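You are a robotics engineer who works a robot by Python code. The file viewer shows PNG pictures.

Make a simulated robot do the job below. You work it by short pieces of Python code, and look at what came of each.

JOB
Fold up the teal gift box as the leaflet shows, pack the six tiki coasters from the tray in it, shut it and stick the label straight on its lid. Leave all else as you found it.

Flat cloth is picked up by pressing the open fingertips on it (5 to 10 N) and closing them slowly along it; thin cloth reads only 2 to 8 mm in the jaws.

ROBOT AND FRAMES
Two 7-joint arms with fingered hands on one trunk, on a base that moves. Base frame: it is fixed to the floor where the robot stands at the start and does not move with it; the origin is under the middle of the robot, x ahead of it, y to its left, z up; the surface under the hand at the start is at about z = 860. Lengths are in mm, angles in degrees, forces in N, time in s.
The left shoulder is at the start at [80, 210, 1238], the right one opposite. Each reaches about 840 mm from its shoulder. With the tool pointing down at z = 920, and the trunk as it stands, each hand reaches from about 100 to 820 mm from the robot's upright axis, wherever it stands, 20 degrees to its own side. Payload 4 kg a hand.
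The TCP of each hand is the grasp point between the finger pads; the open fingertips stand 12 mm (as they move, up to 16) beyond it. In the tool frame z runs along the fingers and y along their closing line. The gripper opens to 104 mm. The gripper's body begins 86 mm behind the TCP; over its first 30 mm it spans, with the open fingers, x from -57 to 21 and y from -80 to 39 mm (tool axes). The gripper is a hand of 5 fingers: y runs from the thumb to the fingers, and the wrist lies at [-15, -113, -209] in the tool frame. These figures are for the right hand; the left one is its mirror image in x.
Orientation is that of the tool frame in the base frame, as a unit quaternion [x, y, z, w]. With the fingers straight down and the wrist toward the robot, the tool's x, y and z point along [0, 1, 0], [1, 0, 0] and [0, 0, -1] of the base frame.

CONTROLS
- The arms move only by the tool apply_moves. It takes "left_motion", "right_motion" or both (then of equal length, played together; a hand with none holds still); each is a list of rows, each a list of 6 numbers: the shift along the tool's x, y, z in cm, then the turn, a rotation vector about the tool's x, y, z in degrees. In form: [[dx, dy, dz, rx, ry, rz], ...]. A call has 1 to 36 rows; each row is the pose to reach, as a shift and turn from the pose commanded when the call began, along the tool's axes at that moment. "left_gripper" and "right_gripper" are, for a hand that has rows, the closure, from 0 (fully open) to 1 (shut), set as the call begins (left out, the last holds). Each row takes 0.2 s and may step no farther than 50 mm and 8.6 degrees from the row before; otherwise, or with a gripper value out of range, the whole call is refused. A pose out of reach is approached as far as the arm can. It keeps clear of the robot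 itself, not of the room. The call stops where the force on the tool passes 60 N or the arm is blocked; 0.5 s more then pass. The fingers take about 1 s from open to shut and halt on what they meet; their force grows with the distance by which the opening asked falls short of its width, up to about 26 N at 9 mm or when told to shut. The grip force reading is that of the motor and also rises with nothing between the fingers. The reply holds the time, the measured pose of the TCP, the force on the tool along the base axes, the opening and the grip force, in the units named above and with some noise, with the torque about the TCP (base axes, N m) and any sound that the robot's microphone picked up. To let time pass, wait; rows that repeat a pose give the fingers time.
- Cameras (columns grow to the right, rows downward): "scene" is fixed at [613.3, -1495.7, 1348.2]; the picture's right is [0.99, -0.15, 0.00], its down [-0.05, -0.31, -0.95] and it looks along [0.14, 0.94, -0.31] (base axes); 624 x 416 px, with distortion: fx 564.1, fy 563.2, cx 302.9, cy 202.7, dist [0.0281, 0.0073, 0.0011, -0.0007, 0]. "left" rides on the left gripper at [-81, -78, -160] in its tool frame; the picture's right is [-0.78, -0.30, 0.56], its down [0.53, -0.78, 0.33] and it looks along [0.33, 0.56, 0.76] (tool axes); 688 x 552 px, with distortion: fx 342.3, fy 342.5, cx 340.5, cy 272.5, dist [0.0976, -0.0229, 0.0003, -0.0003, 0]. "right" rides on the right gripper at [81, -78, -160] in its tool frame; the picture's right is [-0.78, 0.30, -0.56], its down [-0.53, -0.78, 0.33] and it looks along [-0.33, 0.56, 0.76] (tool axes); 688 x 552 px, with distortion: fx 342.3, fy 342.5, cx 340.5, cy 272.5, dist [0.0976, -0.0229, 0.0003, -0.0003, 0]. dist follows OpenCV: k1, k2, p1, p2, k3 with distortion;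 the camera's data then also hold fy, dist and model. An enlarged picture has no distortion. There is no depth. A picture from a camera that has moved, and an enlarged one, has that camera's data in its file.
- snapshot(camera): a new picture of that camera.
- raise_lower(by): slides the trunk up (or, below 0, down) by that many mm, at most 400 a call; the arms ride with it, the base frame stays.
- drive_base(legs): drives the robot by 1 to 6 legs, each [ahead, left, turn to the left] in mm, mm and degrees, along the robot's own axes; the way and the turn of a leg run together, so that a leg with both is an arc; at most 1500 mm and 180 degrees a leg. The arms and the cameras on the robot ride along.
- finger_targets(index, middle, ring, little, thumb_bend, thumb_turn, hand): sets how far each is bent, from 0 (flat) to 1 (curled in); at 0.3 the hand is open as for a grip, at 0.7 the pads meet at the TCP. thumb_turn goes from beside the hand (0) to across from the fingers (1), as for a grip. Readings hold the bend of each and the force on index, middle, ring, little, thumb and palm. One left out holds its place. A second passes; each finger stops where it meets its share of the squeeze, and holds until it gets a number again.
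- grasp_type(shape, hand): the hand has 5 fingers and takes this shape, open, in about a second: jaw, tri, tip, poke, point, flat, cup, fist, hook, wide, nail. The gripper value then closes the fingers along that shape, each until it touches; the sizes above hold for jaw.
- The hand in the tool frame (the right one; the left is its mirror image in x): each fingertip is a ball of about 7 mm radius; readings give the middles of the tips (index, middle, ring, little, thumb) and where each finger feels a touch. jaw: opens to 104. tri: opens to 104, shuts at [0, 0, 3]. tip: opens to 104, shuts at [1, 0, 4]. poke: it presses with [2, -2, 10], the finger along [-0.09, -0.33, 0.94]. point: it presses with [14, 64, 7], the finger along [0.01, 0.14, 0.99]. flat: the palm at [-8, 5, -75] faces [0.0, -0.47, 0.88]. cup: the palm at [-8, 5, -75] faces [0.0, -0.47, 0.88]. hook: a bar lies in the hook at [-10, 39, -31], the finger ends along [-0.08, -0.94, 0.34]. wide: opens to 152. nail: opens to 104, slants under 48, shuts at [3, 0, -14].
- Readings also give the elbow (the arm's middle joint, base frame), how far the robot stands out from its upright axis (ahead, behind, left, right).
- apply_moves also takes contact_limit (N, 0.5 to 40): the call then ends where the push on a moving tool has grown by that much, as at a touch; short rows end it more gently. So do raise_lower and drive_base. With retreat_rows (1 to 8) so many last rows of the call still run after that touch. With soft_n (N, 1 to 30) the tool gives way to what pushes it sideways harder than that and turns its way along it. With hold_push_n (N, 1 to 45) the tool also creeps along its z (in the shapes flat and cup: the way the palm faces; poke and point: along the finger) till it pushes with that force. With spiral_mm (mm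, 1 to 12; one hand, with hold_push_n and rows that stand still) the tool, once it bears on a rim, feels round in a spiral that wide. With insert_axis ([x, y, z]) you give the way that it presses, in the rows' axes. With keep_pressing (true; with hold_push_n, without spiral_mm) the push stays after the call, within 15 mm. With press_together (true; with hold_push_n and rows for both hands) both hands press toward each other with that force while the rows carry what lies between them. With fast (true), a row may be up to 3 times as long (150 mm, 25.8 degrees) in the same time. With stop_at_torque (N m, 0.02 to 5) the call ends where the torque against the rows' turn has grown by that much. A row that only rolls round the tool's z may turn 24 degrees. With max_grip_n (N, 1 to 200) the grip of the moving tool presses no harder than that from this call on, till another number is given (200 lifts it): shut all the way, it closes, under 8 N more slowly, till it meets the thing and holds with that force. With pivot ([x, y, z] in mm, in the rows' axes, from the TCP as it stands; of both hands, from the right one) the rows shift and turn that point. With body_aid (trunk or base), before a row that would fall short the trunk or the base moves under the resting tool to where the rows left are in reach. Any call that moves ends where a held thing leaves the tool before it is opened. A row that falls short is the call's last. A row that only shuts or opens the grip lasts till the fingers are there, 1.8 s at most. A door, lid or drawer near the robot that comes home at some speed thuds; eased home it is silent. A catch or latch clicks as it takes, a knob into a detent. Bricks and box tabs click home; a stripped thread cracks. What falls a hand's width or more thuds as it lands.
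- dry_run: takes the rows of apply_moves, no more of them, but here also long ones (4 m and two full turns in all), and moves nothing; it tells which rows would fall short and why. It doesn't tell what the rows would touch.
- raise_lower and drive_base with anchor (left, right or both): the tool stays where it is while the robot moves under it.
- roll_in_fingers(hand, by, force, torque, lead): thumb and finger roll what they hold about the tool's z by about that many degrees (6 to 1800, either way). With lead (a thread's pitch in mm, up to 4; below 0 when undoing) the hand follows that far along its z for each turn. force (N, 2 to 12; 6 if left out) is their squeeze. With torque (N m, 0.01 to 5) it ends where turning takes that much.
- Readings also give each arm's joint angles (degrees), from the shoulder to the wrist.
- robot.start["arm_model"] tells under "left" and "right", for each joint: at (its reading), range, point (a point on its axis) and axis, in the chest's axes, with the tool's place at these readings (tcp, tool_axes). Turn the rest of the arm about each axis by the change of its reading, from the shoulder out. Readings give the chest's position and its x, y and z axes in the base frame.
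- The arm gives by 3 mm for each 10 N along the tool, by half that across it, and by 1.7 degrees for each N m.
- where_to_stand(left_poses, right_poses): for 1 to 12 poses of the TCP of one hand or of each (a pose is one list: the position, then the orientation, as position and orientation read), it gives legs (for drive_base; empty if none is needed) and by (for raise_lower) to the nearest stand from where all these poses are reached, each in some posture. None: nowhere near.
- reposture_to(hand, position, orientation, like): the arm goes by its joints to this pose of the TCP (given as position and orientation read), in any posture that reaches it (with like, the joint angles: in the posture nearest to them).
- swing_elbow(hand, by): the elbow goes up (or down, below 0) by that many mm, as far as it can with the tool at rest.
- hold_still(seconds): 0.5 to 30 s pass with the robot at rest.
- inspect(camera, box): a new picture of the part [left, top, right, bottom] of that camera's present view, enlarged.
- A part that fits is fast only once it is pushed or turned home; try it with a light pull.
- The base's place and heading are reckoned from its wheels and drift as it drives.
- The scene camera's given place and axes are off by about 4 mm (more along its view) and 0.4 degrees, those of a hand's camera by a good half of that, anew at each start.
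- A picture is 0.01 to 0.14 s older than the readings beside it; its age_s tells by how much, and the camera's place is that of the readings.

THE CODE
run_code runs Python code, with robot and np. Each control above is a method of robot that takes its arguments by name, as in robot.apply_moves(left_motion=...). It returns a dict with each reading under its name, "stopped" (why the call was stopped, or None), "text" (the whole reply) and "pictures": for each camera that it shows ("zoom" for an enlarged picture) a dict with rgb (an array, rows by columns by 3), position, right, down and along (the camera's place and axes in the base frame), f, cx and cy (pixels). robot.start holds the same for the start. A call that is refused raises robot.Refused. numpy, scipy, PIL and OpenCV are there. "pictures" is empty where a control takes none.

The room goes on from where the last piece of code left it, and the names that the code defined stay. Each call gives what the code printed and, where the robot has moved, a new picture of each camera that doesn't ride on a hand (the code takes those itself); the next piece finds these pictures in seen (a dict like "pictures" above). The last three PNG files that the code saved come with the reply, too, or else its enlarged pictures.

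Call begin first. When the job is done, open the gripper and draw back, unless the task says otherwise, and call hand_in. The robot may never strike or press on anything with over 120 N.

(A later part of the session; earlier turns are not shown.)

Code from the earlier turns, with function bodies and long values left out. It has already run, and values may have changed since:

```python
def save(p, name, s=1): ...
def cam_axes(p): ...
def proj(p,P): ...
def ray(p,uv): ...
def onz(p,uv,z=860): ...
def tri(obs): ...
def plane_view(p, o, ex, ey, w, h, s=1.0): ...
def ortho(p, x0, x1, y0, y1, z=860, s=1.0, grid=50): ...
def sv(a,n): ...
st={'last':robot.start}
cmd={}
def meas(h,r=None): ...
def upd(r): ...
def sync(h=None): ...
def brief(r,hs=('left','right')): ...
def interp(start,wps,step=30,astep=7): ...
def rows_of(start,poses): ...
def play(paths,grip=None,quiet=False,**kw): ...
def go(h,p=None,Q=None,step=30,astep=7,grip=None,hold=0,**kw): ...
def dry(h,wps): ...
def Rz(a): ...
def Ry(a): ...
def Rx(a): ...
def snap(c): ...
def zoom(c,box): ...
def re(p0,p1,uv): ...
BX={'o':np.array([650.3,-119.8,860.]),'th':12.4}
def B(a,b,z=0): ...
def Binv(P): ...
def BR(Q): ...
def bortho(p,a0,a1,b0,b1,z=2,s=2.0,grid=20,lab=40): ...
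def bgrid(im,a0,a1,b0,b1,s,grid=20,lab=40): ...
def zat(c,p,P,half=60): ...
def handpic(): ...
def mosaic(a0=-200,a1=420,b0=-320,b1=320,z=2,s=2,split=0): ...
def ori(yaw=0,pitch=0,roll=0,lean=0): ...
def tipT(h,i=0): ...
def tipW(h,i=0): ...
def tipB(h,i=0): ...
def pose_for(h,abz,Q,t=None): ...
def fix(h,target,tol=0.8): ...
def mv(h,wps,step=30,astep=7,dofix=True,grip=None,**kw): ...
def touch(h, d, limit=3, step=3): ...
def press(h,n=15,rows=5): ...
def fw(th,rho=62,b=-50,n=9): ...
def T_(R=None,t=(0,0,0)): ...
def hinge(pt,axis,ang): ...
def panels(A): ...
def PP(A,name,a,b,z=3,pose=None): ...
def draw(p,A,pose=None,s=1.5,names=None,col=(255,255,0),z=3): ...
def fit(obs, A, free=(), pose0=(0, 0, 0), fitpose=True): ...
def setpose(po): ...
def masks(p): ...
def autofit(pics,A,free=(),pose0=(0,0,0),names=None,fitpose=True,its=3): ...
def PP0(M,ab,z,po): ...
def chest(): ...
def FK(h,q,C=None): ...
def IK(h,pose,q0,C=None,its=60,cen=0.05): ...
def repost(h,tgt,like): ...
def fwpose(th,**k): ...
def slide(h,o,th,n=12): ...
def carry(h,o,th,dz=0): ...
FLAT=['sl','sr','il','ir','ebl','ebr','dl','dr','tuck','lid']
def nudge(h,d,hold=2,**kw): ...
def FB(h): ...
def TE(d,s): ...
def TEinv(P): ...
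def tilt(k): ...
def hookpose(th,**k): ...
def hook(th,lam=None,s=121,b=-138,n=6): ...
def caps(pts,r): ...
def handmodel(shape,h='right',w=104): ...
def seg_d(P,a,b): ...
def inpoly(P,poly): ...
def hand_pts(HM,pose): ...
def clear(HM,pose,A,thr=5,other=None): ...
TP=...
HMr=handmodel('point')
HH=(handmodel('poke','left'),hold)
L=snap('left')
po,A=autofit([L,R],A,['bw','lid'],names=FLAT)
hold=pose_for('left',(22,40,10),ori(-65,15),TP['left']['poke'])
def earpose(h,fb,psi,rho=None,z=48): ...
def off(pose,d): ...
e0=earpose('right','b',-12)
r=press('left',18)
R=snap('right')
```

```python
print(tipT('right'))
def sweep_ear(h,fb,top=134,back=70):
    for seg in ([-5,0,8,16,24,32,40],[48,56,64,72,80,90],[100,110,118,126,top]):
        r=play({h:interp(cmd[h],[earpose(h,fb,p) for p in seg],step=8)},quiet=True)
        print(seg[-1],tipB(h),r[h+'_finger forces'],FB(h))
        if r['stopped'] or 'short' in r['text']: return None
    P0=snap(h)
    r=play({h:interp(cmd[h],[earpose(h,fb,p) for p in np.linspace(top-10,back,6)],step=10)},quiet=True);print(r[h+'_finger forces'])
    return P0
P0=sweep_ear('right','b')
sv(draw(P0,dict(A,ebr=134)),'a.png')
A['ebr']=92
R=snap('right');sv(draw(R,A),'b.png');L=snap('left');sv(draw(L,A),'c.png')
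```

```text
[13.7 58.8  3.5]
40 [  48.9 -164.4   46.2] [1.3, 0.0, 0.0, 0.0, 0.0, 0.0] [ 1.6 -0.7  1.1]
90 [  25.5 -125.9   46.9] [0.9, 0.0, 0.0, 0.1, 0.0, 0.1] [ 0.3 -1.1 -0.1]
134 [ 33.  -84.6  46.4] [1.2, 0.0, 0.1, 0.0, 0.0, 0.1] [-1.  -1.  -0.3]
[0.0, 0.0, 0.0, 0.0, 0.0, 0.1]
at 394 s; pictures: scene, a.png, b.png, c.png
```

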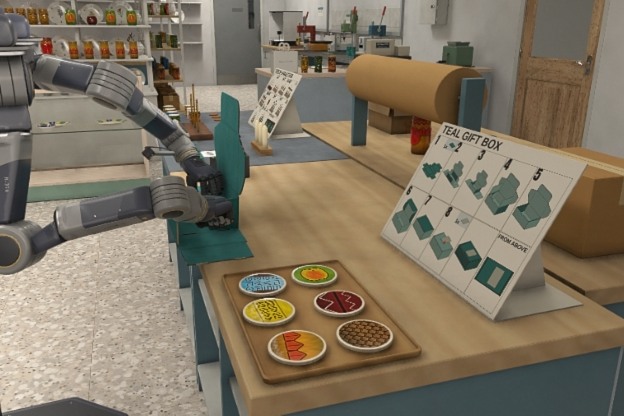

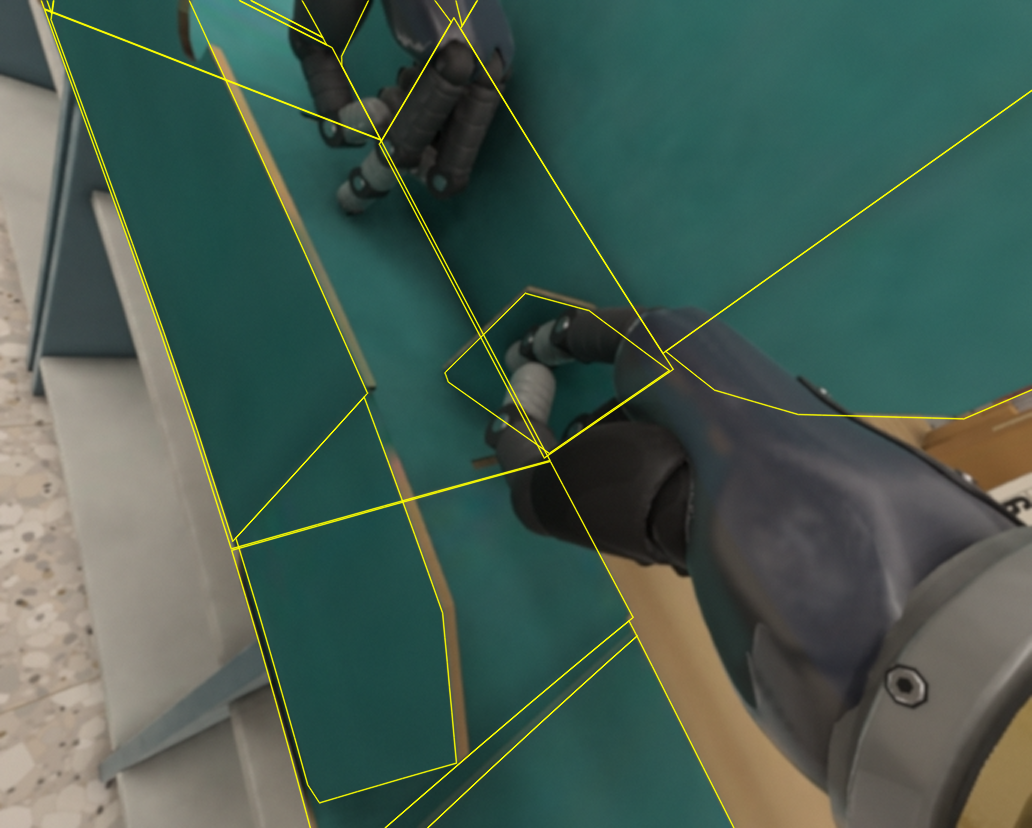

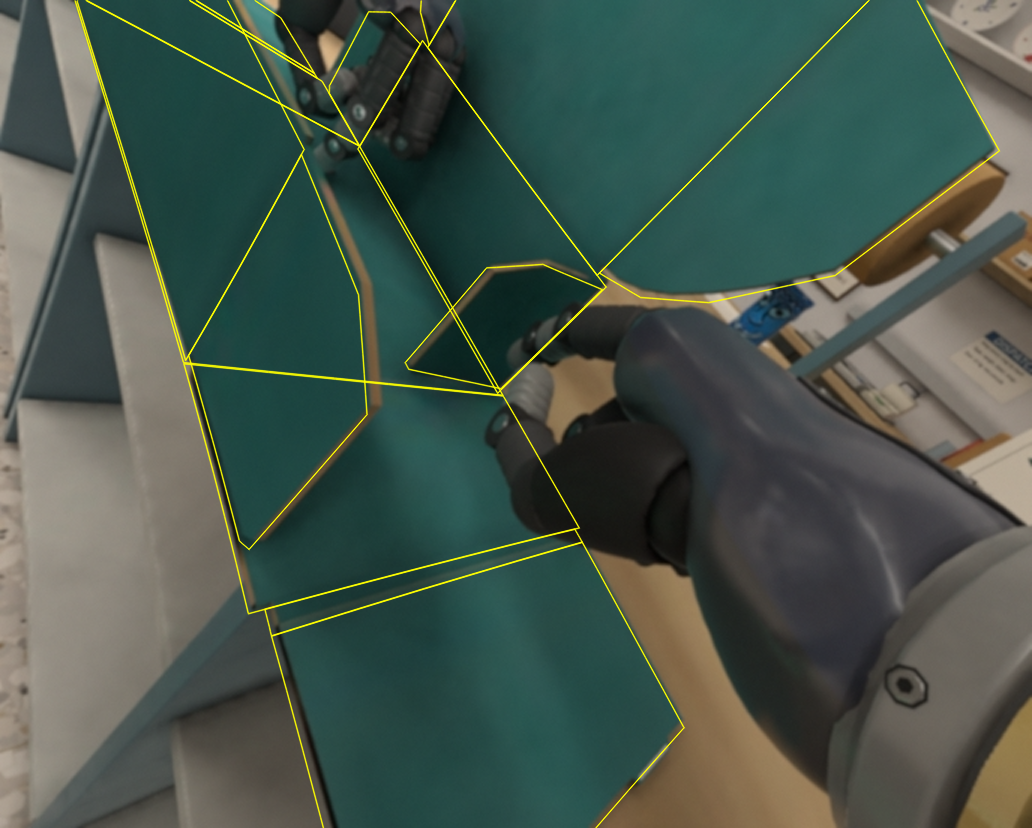

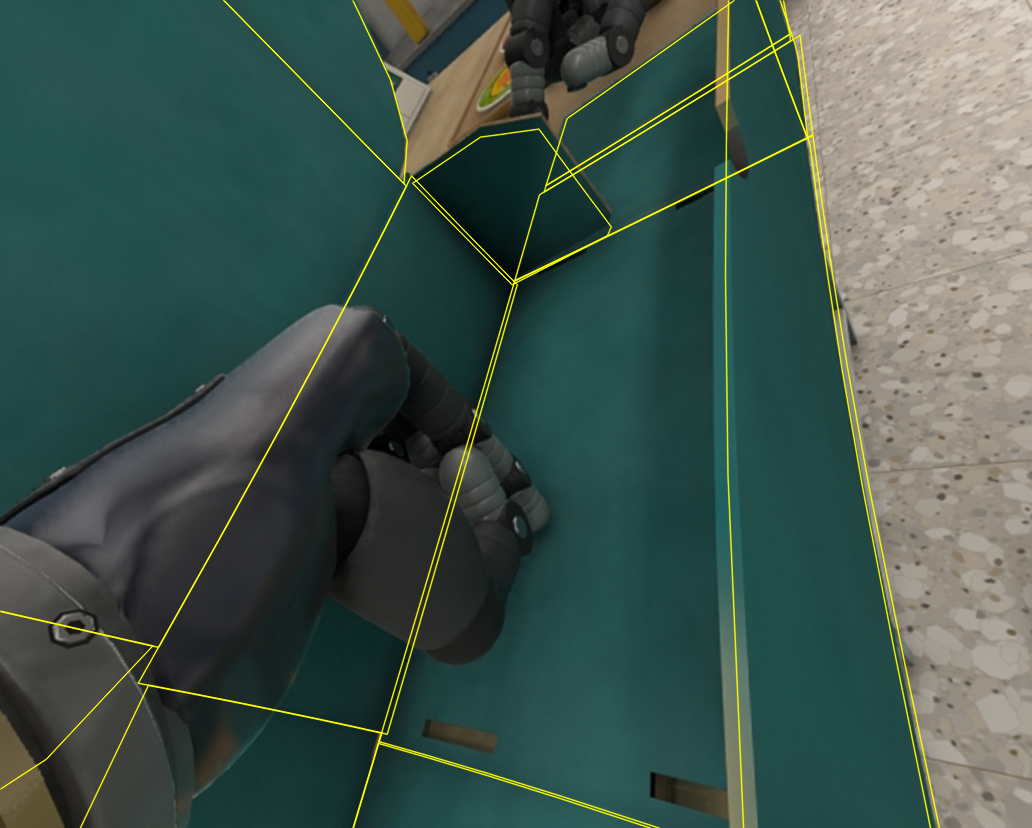

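```python
e0=earpose('right','f',-14)
mv('right',[off(cmd['right'],[0,-80,20]),off(e0,[-10,-60,20]),e0],step=25)
P0=sweep_ear('right','f')
sv(draw(P0,dict(A,efr=134)),'a.png')
A['efr']=92
R=snap('right');sv(draw(R,A),'b.png');L=snap('left');sv(draw(L,A),'c.png')
```

```text
right tip [-101.4 -166.2   50. ] F [-0.1 -0.1 -0.3] J [  81.4  -29.1  -16.1  121.9   54.3 -101.   -91.9] elbow [-411.5  -60.   127.5]
40 [ -54.2 -164.1   47.3] [3.3, 0.0, 0.0, 0.0, 0.1, 0.1] [-1.6 -2.7  0.9]
90 [ -29.2 -125.8   47.1] [1.3, 0.0, 0.1, 0.0, 0.1, 0.1] [-0.1 -1.5 -0.5]
134 [-36.3 -86.1  48.4] [1.2, 0.0, 0.0, 0.0, 0.0, 0.0] [ 0.2 -1.3  0.4]
[0.0, 0.0, 0.0, 0.0, 0.0, 0.0]
at 409 s; pictures: scene, a.png, b.png, c.png
```

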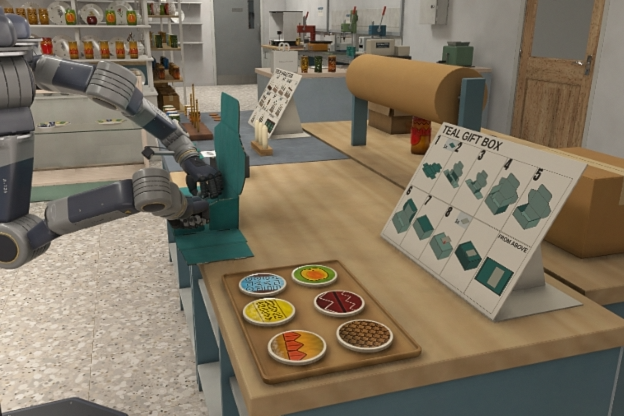

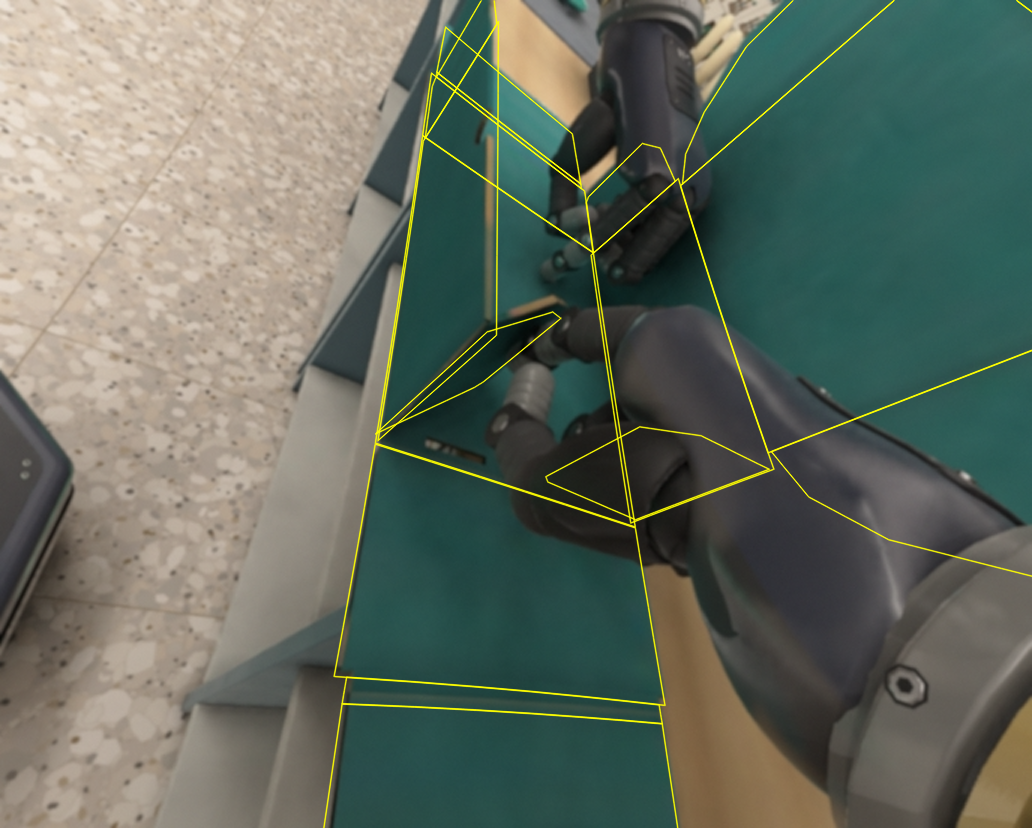

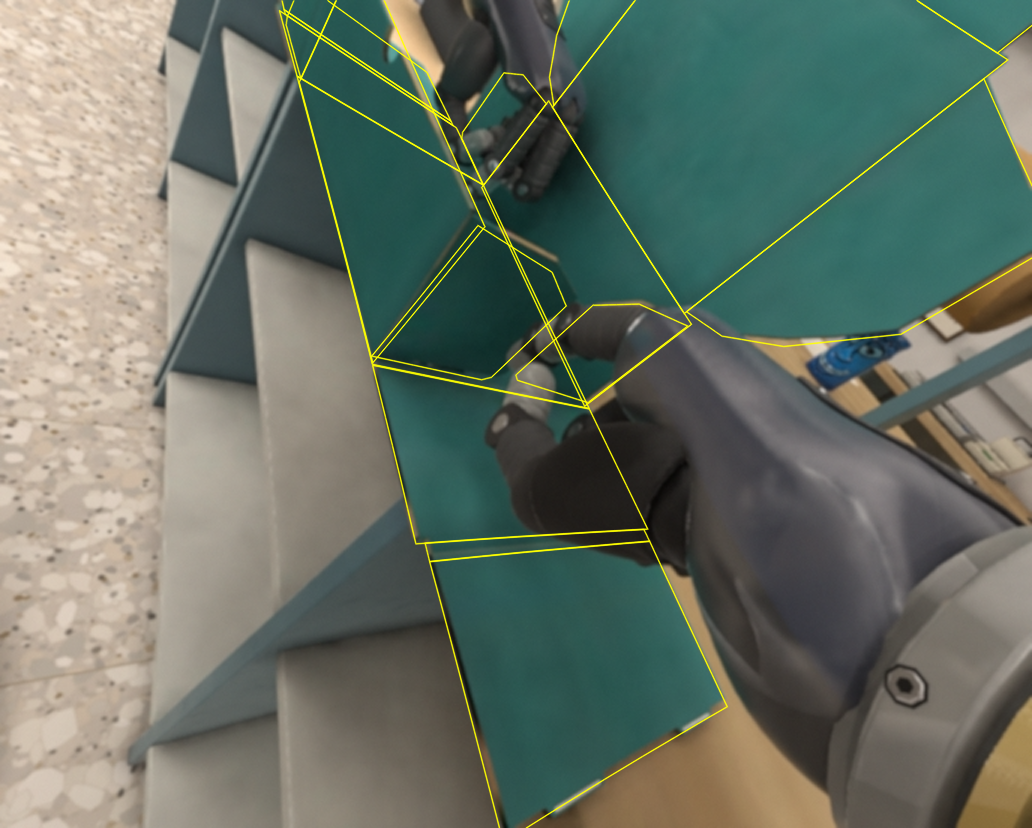

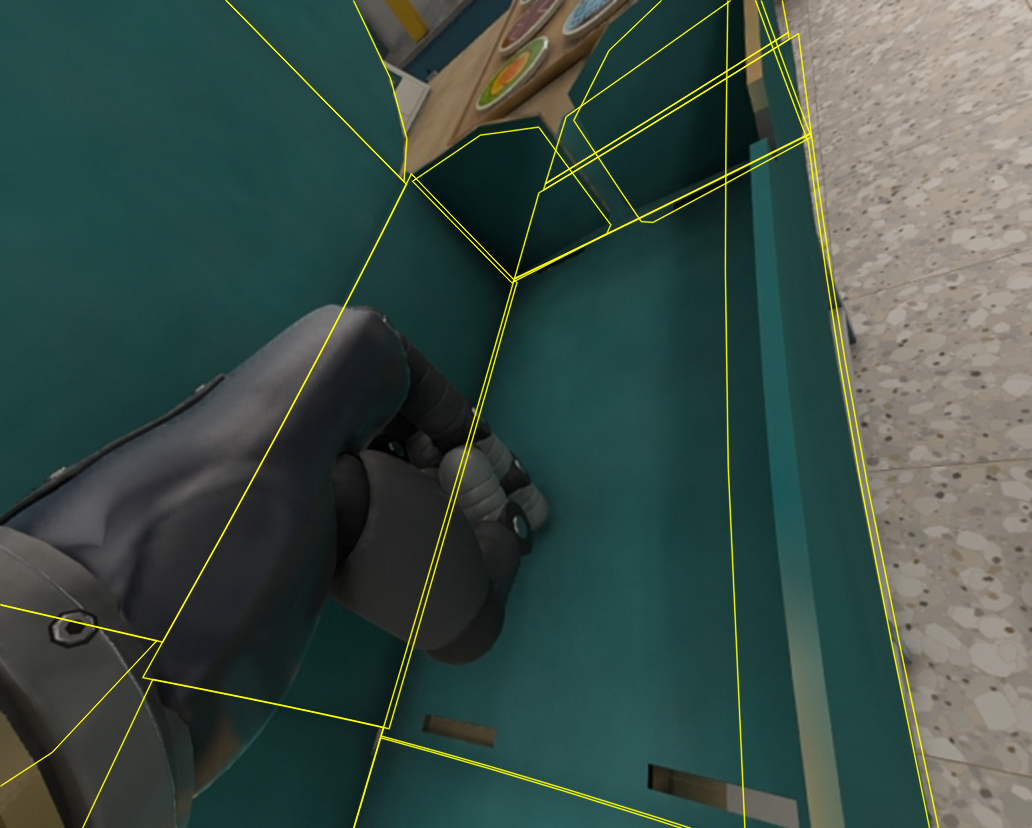

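```python
mv('right',[off(cmd['right'],[0,-50,60]),pose_for('right',(-40,-260,200),ori(45,15))],dofix=False)
sync('left')
mv('left',[off(cmd['left'],[-10,0,120]),pose_for('left',(-20,230,200),ori(-45,15))],dofix=False)
r=upd(robot.grasp_type(shape='poke',hand='right'));r=upd(robot.grasp_type(shape='point',hand='left'))
mv('left',[(B(-40,420,240),ori(-15,10))],dofix=False)
Z0=zoom('scene',[195,135,265,185]);save(Z0,'a.png',1.5)
L=snap('left');save(L,'b.png',1.5)
```

```text
right tip [ -41.1 -260.3  199.4] F [-0.6  0.1 -0.2] J [  80.5   34.4  -36.5  114.    79.7 -105.7  -39.5] elbow [-354.1 -372.5  121.8]
left tip [-15.1 225.5 189.5] F [-0.3 -1.1  0.5] J [ -25.5  106.8  104.3  110.5  -61.5 -104.9 -129.7] elbow [-135.4   69.6  469.5]
left tip [ 15.7 391.9 243.2] F [-0.1  0.3  0.5] J [  -1.   108.5   95.7  101.9  -65.1 -101.8 -114.9] elbow [-108.5  189.1  470. ]
at 419 s; pictures: scene, a.png, b.png
```

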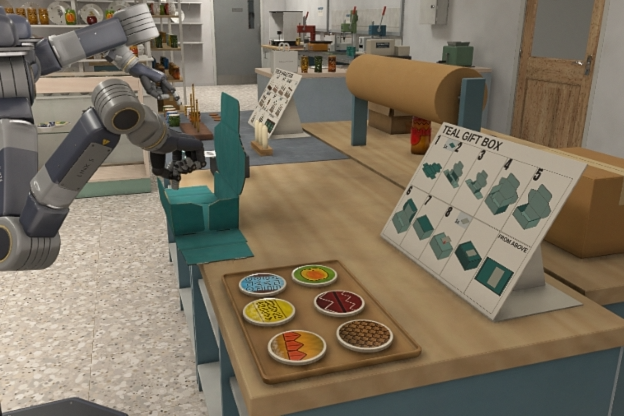

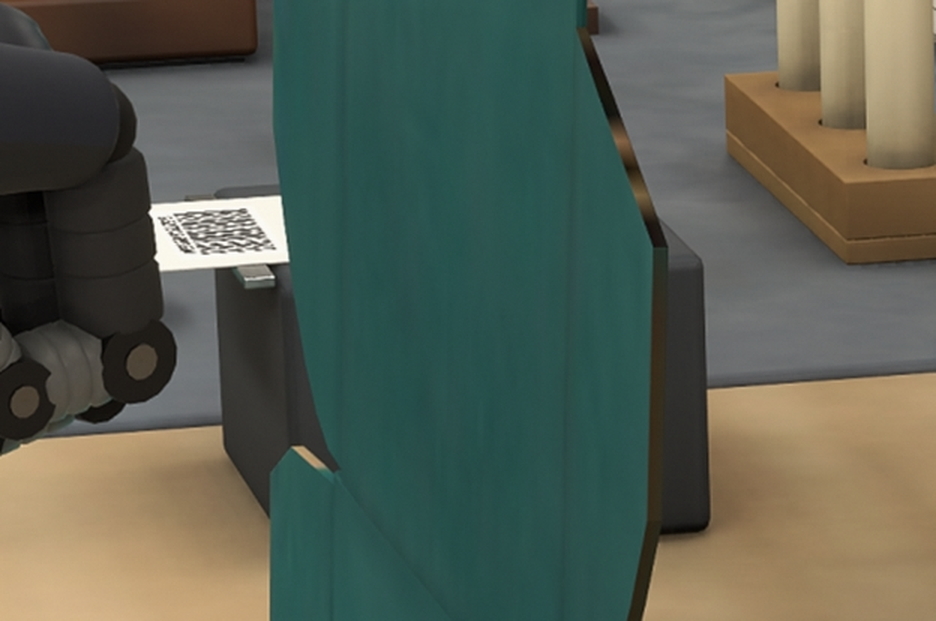

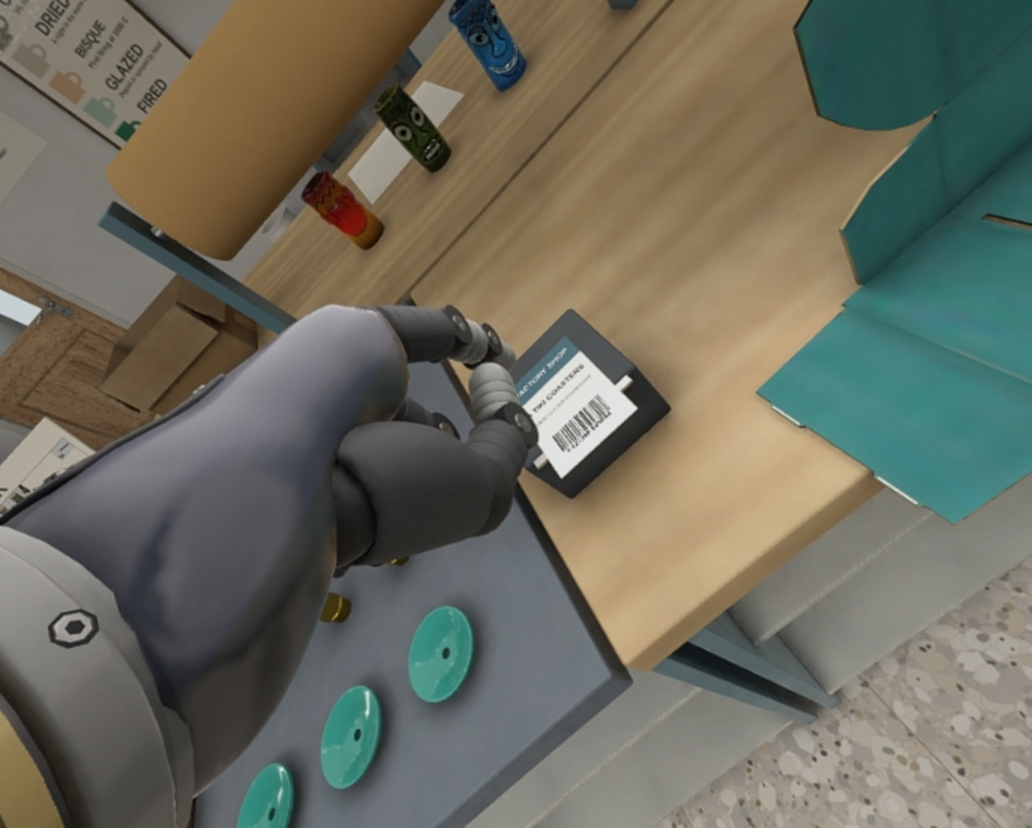

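```python
def px(u,v,s=1.5): return ((u+.5)/s-.5,(v+.5)/s-.5)
c1=onz(L,px(671,410));c2=onz(L,px(573,498));print(Binv(c1),Binv(c2))
X,e=tri([(L,px(571,309)),(Z0,px(703,260))]);print('top back right',Binv(X),e)
X2,e=tri([(L,px(630,378)),(Z0,px(258,281))]);print('bar',Binv(X2),e)
print('label corner',Binv(onz(L,px(638,409),X[2])),Binv(onz(L,px(563,479),X[2])))
DISP=[TEinv(c1),TEinv(c2),TEinv(X)];print(DISP)
def dispclear(HM,pose):
    lo=np.array([DISP[0][0]-32,DISP[0][1],0]);hi=np.array([DISP[2][0],DISP[1][1],DISP[2][2]+2]);o=[]
    for k,v in HM.items():
        W=np.array([TEinv(w) for w in pose[0]+pose[1].apply(v[:,:3])]);o.append((np.linalg.norm(W-np.clip(W,lo,hi),axis=1)-v[:,3]).min())
    return round(min(o))
def earpose(h,fb,psi,rho=None,z=48):
    s=1 if h=='left' else -1;f=-1 if fb=='f' else 1;t=np.radians(psi)
    if rho is None: rho=np.interp(psi,[0,60],[57,52])
    a=f*(78.5-rho*np.sin(t)+8.5*np.cos(t));b=s*(115+rho*np.cos(t)+8.5*np.sin(t))
    if fb=='b': yaw=np.interp(psi,[0,10,75,132],[84,84,48,45]);pit=np.interp(psi,[0,60,132],[16,18,15])
    else: yaw=np.interp(psi,[0,90,132],[35,65,75]);pit=np.interp(psi,[0,60,132],[25,20,10])
    return pose_for(h,(a,b,z),ori(-s*yaw,pit),TP[h]['point'])
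HMl=handmodel('point','left')
holdR=pose_for('right',(20,-30,10),ori(65,15),TP['right']['poke']);HH=(handmodel('poke','right'),holdR)
print('hold',clear(*HH,A))
for psi in(-12,0,20,40,60,90,135):
    AA=dict(A);AA['ebl']=max(psi,0);p_=earpose('left','b',psi);print(psi,clear(HMl,p_,AA,other=HH),dispclear(HMl,p_),dispclear(HMl,off(p_,[0,40,0])))
e0=earpose('left','b',-12)
print(dry('left',[off(e0,[-40,50,80]),off(e0,[0,35,10]),e0]+[earpose('left','b',p) for p in(0,40,90,135)]))
print(dry('right',[off(holdR,[0,0,120]),holdR]))
```

```text
[112.5 341.7   0. ] [115.2 457.4   0. ]
top back right [221.6 338.4  70.1] [0.6, 0.6]
bar [108.4 349.3  71.3] [0.2, 0.2]
label corner [ 82.1 362.1  70.1] [ 82.8 439.   70.1]
[array([129.1, 349.8,   0. ]), array([128.2, 465.5,   0. ]), array([238.2, 349.9,  70.1])]
hold ['tip-base -0', 'tip-table 3']
-12 [] 40 21
0 ['index-ebl -4', 'tip-ebl -2'] 40 19
20 ['index-ebl -2', 'tip-ebl -1'] 41 31
40 ['index-ebl -0', 'tip-ebl -1'] 61 38
60 ['index-ebl 2', 'tip-ebl -1'] 90 65
90 ['index-ebl 5', 'tip-ebl 0'] 129 99
135 ['tip-ebl 1'] 160 128
every row is in reach
left fingertips at the last pose, as now bent (base frame): [[568.0, -9.0, 900.0], [515.0, 57.0, 938.0], [520.0, 71.0, 943.0], [526.0, 82.0, 947.0], [536.0, 9.0, 918.0]]
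every row is in reach
right fingertips at the last pose, as now bent (base frame): [[567.0, -143.0, 871.0], [581.0, -147.0, 916.0], [595.0, -156.0, 923.0], [606.0, -162.0, 928.0], [559.0, -130.0, 909.0]]
at 419 s; pictures: scene
```

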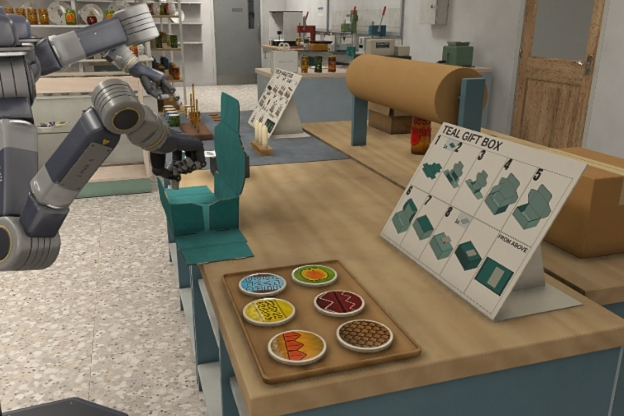

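```python
r=upd(robot.hold_still(seconds=0.5));print(r['right_fingertips'],r['right_bend'],r['left_fingertips']);brief(r)
sync()
QH=ori(65,15)
mv('right',[pose_for('right',(0,-100,170),QH),pose_for('right',(20,-30,120),QH),pose_for('right',(20,-30,25),QH)])
r=touch('right',[0,0,-25],3)
r=press('right',18)
mv('left',[off(e0,[-40,50,110]),off(e0,[0,35,10])])
mv('left',[e0],step=10)
L=snap('left');sv(draw(L,A),'b.png');R=snap('right');sv(draw(R,A),'c.png')
```

```text
[[4.8, -13.3, -2.6], [-8.9, -4.6, -47.2], [-24.8, -7.0, -54.9], [-37.4, -7.6, -60.8], [16.2, 5.9, -38.2]] [0.76, 0.93, 0.95, 0.96, 1.0, 0.86] [[-14.2, 61.9, -0.2], [10.8, -7.5, -57.2], [24.2, -9.9, -62.9], [37.1, -9.1, -67.0], [-17.6, 31.1, -26.4]]
L p [ 435.5  306.5 1092.5] cmd-p [-0.2 -1.5  7.5] dR 0.4 F [-0.1  0.   0. ] w 0.2 ff [0. 0. 0. 0. 0. 0.]
R p [ 535.8 -420.3 1041.4] cmd-p [ 0.9 -0.9  2.1] dR 0.4 F [ 0.  -0.6  0.6] w 0.0 ff [0.  0.  0.  0.  0.  0.1]
right tip [ 20.5 -30.1  25.4] F [-1.2  0.9 -0.1] J [ 39.2  28.3 -60.8  91.4  57.3 -63.2 -41.3] elbow [-276.9 -314.   104.7]
R p [ 584.6 -114.1  871.3] cmd-p [0. 0. 0.] dR 0.0 F [1.7 0.3 0.5] w 0.0 ff [0.7 0.1 0.1 0.  0.1 0. ]
STOPPED: stopped in row 8 (right hand): the force on the tool changed by as much as was asked; the commanded pose now lies on the row's line, as far along as the tool got
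  >> right joints allow a turn about the tool's z of: [140.0, -150.0] | stopped in row 8 (right hand): the force on the tool changed by as much as was asked; the commanded pose now lies on the row's line, as far along as the tool got
right touch tip [ 22.7 -26.5   9.3]
R p [ 585.1 -114.4  871.5] cmd-p [0. 0. 0.] dR 0.0 F [-4.7 -4.1 18.1] w 0.0 ff [18.  0.  0.  0.  0.  0.]
  >> right joints allow a turn about the tool's z of: [150.0, -150.0]
tip [ 21.5 -28.1  11.4]
left tip [ 95.7 203.8  58.8] F [0.2 0.6 0. ] J [   8.8   81.3  122.2   31.2  -71.8  -99.6 -129.7] elbow [-94.  241.4 338.8]
left tip [ 98.7 169.   48. ] F [ 0.   0.7 -0.4] J [   4.    81.6  124.5   35.2  -72.   -96.6 -130.4] elbow [-90.2 217.3 338.5]
at 438 s; pictures: scene, b.png, c.png
```

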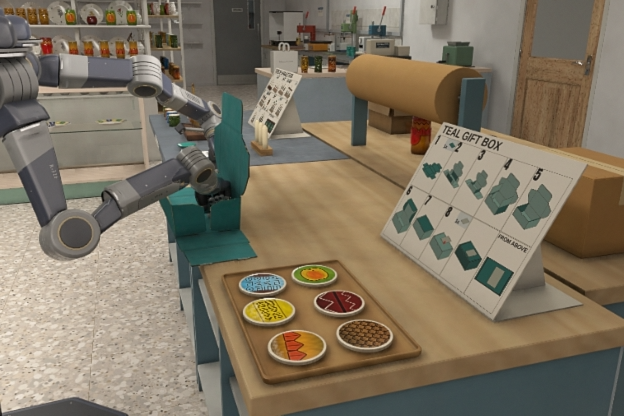

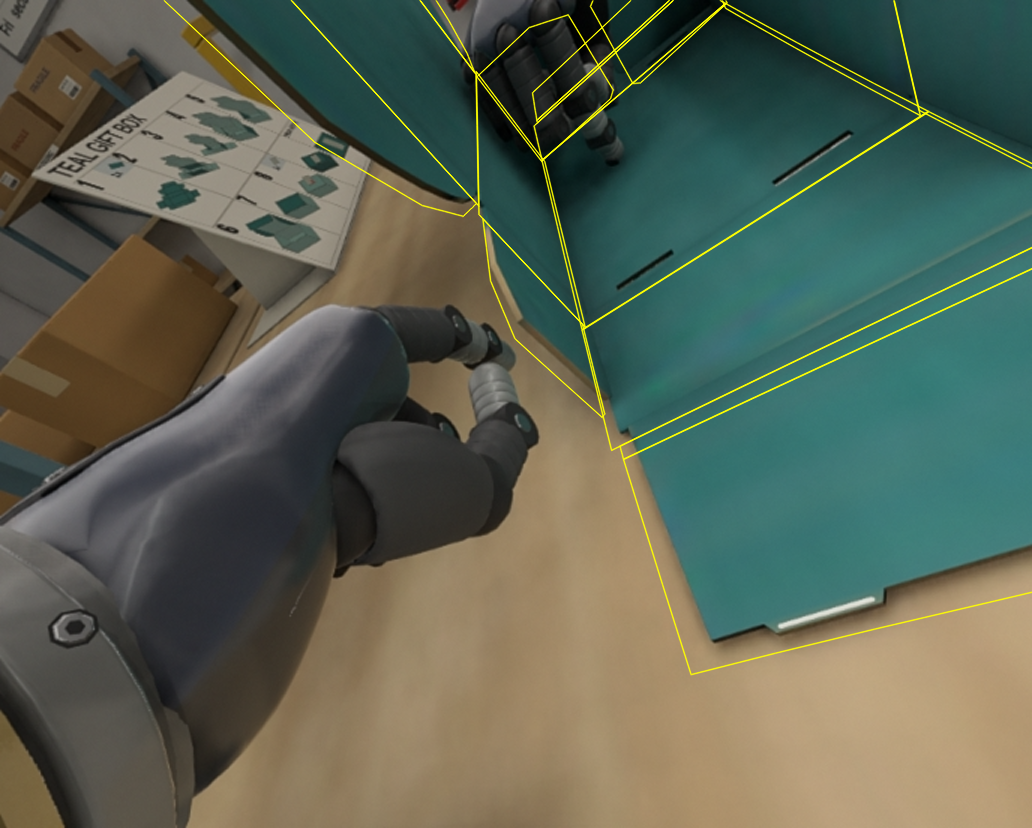

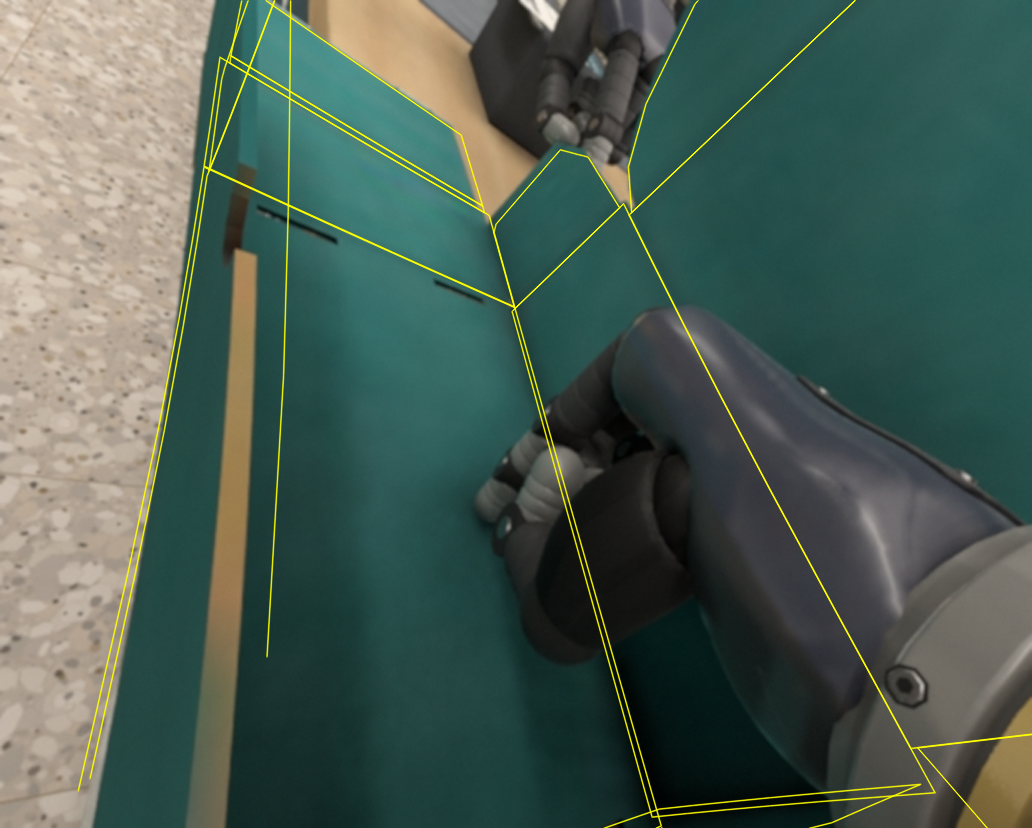

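```python
P0=sweep_ear('left','b',top=135)
A['ebl']=92
R=snap('right');sv(draw(R,A),'a.png')
e0=earpose('left','f',-16)
if P0 is not None:
    mv('left',[off(cmd['left'],[0,80,20]),off(e0,[-10,60,20]),e0],step=25)
    P0=sweep_ear('left','f',top=135)
    A['efl']=92
    L=snap('left');sv(draw(L,A),'b.png');R=snap('right');sv(draw(R,A),'c.png')
```

```text
40 [ 53.1 161.7  47.3] [1.1, 0.1, 0.0, 0.1, 0.1, 0.0] [ 0.5  0.6 -0.2]
90 [ 29.1 124.6  46.9] [1.0, 0.0, 0.0, 0.0, 0.1, 0.0] [-0.   1.   0.4]
135 [36.1 85.3 47. ] [1.3, 0.1, 0.0, 0.0, 0.0, 0.0] [-1.1  1.4 -0.1]
[0.1, 0.1, 0.1, 0.0, 0.0, 0.1]
left tip [-104.2  169.2   47.9] F [-0.6  0.3 -0.2] J [ 10.1 -25.1  27.9 118.4  71.2 -77.3 -76.1] elbow [-527.7  162.3  115.2]
40 [-50.4 162.2  48.9] [1.0, 0.0, 0.0, 0.0, 0.0, 0.1] [-1.4 -0.  -0.5]
90 [-25.3 125.6  49.7] [0.9, 0.0, 0.0, 0.0, 0.0, 0.1] [-0.3  1.3  0.1]
135 [-32.6  85.5  49. ] [1.0, 0.1, 0.0, 0.1, 0.1, 0.0] [ 0.4  1.9 -0.2]
[0.0, 0.1, 0.0, 0.0, 0.0, 0.0]
at 468 s; pictures: scene, a.png, b.png, c.png
```

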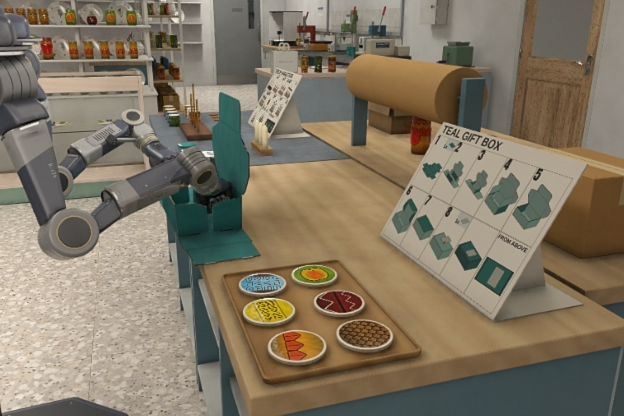

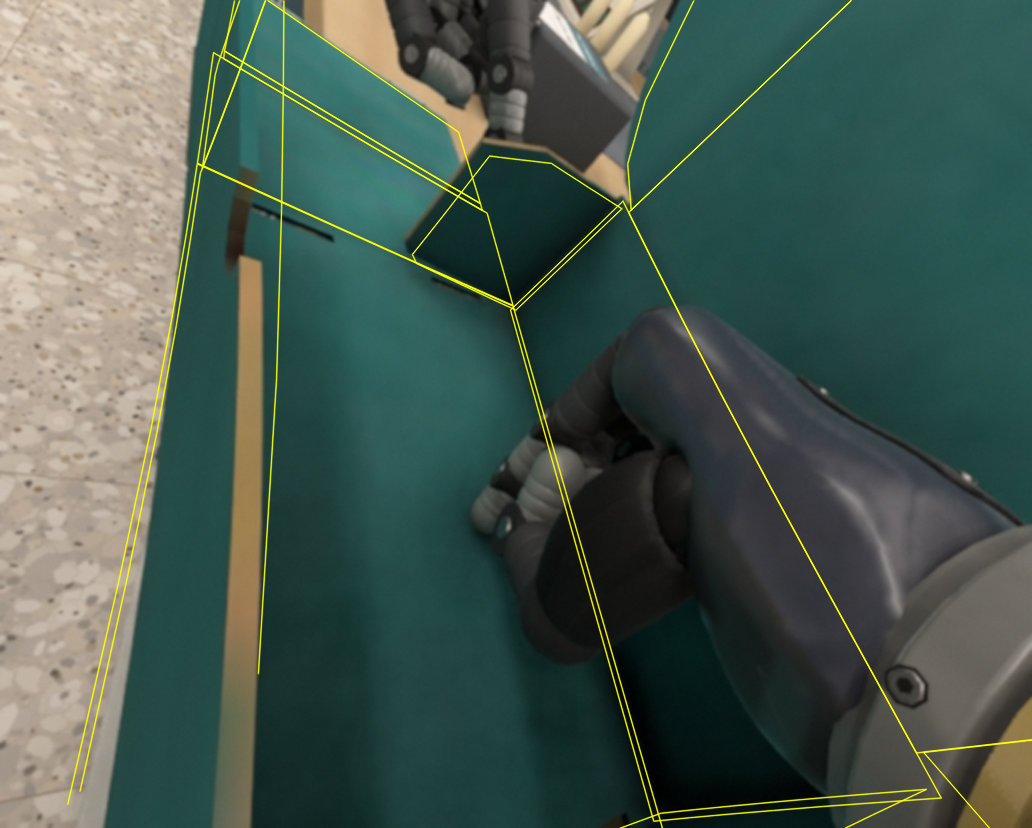

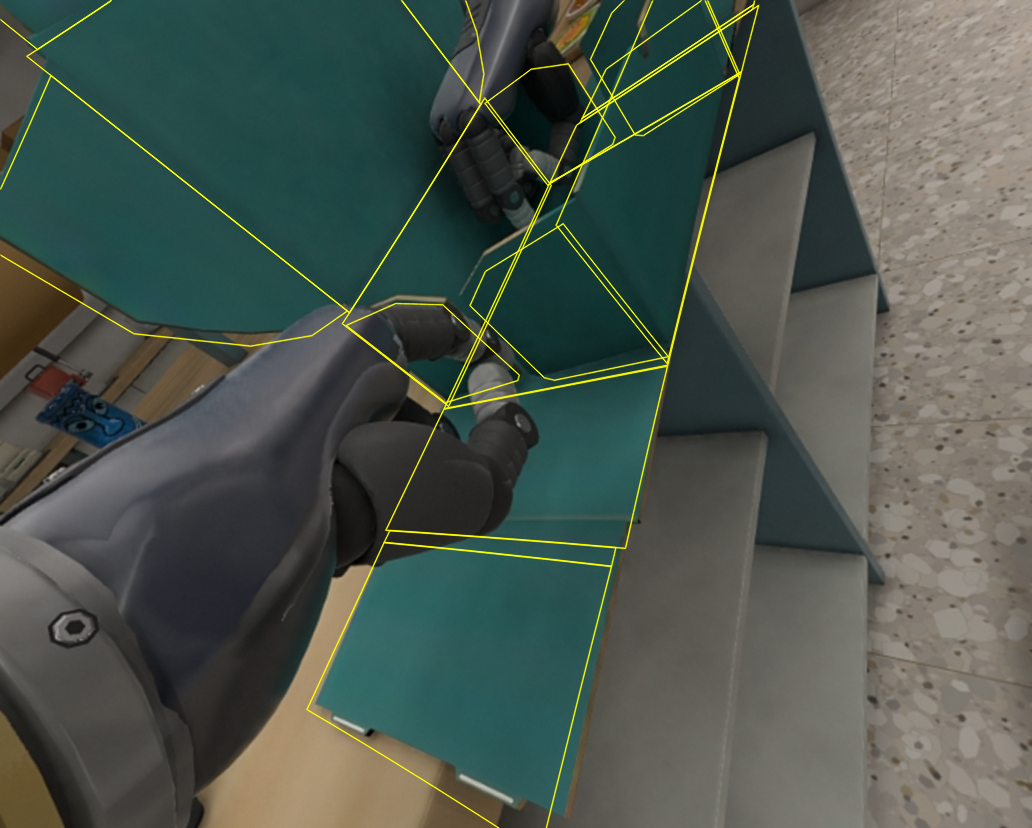

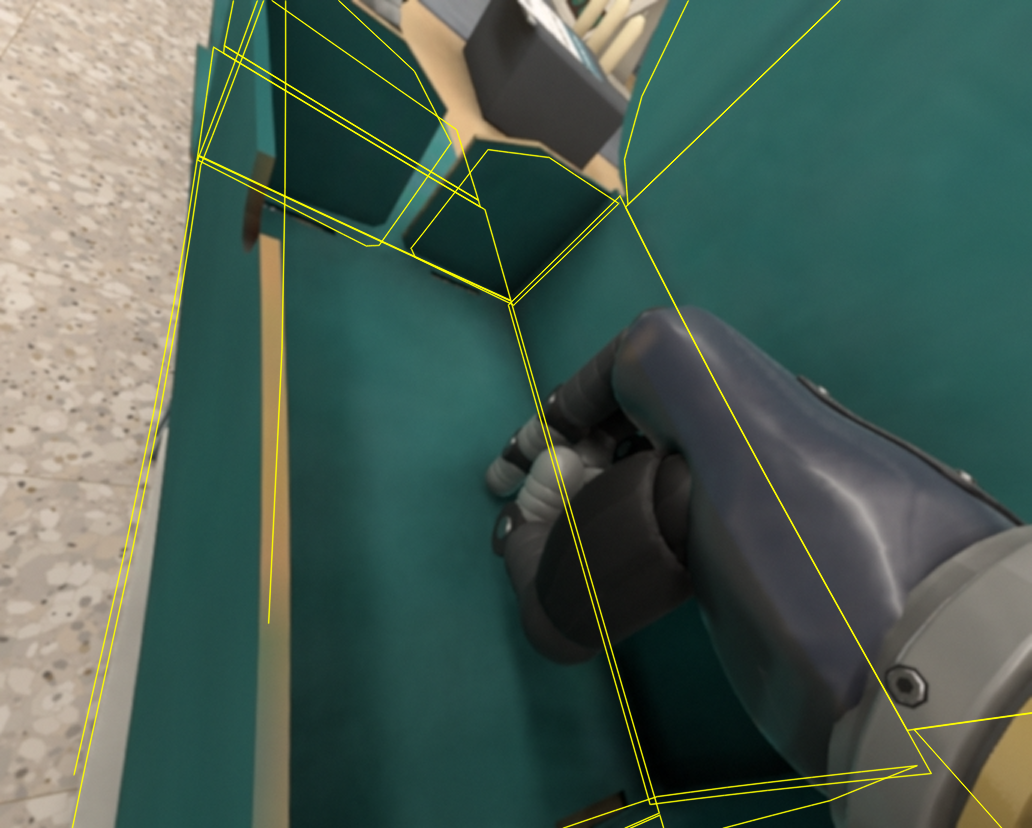

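```python
mv('left',[off(cmd['left'],[0,50,60]),pose_for('left',(-30,230,200),ori(-35,15))],dofix=False)
sync('right')
mv('right',[off(cmd['right'],[-10,0,120]),pose_for('right',(-30,-230,200),ori(35,15))],dofix=False)
r=upd(robot.grasp_type(shape='jaw',hand='right'));r=upd(robot.grasp_type(shape='jaw',hand='left'))
r=upd(robot.hold_still(seconds=1));sync()
L=snap('left');R=snap('right')
FL2=['sl','sr','il','ir','dl','dr','tuck','lid']
po,A=autofit([L,R],A,['bw','lid'],names=FL2,pose0=(0,0,2));setpose(po);print(TEinv(BX['o']))
sv(draw(L,A),'a.png');sv(draw(R,A),'b.png');sv(draw(zoom('scene',[110,90,380,270]),A,s=1.5),'c.png')
```

```text
left tip [-27.8 230.4 202.3] F [0.1 0.1 0.1] J [  38.9   26.3    2.   120.1   57.7 -115.3  -37.2] elbow [-304.8  276.2  100.2]
right tip [ -31.6 -229.3  196.8] F [-0.2  0.3 -0.2] J [ 67.   35.3 -41.9 123.6  62.8 -96.2 -16.6] elbow [-315.8 -369.5  124.7]
pose [ 4.1 -6.   2.4] {'bw': 86.8, 'lid': 1.4} n [82, 72] med 1.24
BX {'o': array([ 556., -106.,  860.]), 'th': np.float64(12.891907206901081)}
[31.4 -1.1  0. ]
at 479 s; pictures: scene, a.png, b.png, c.png
```

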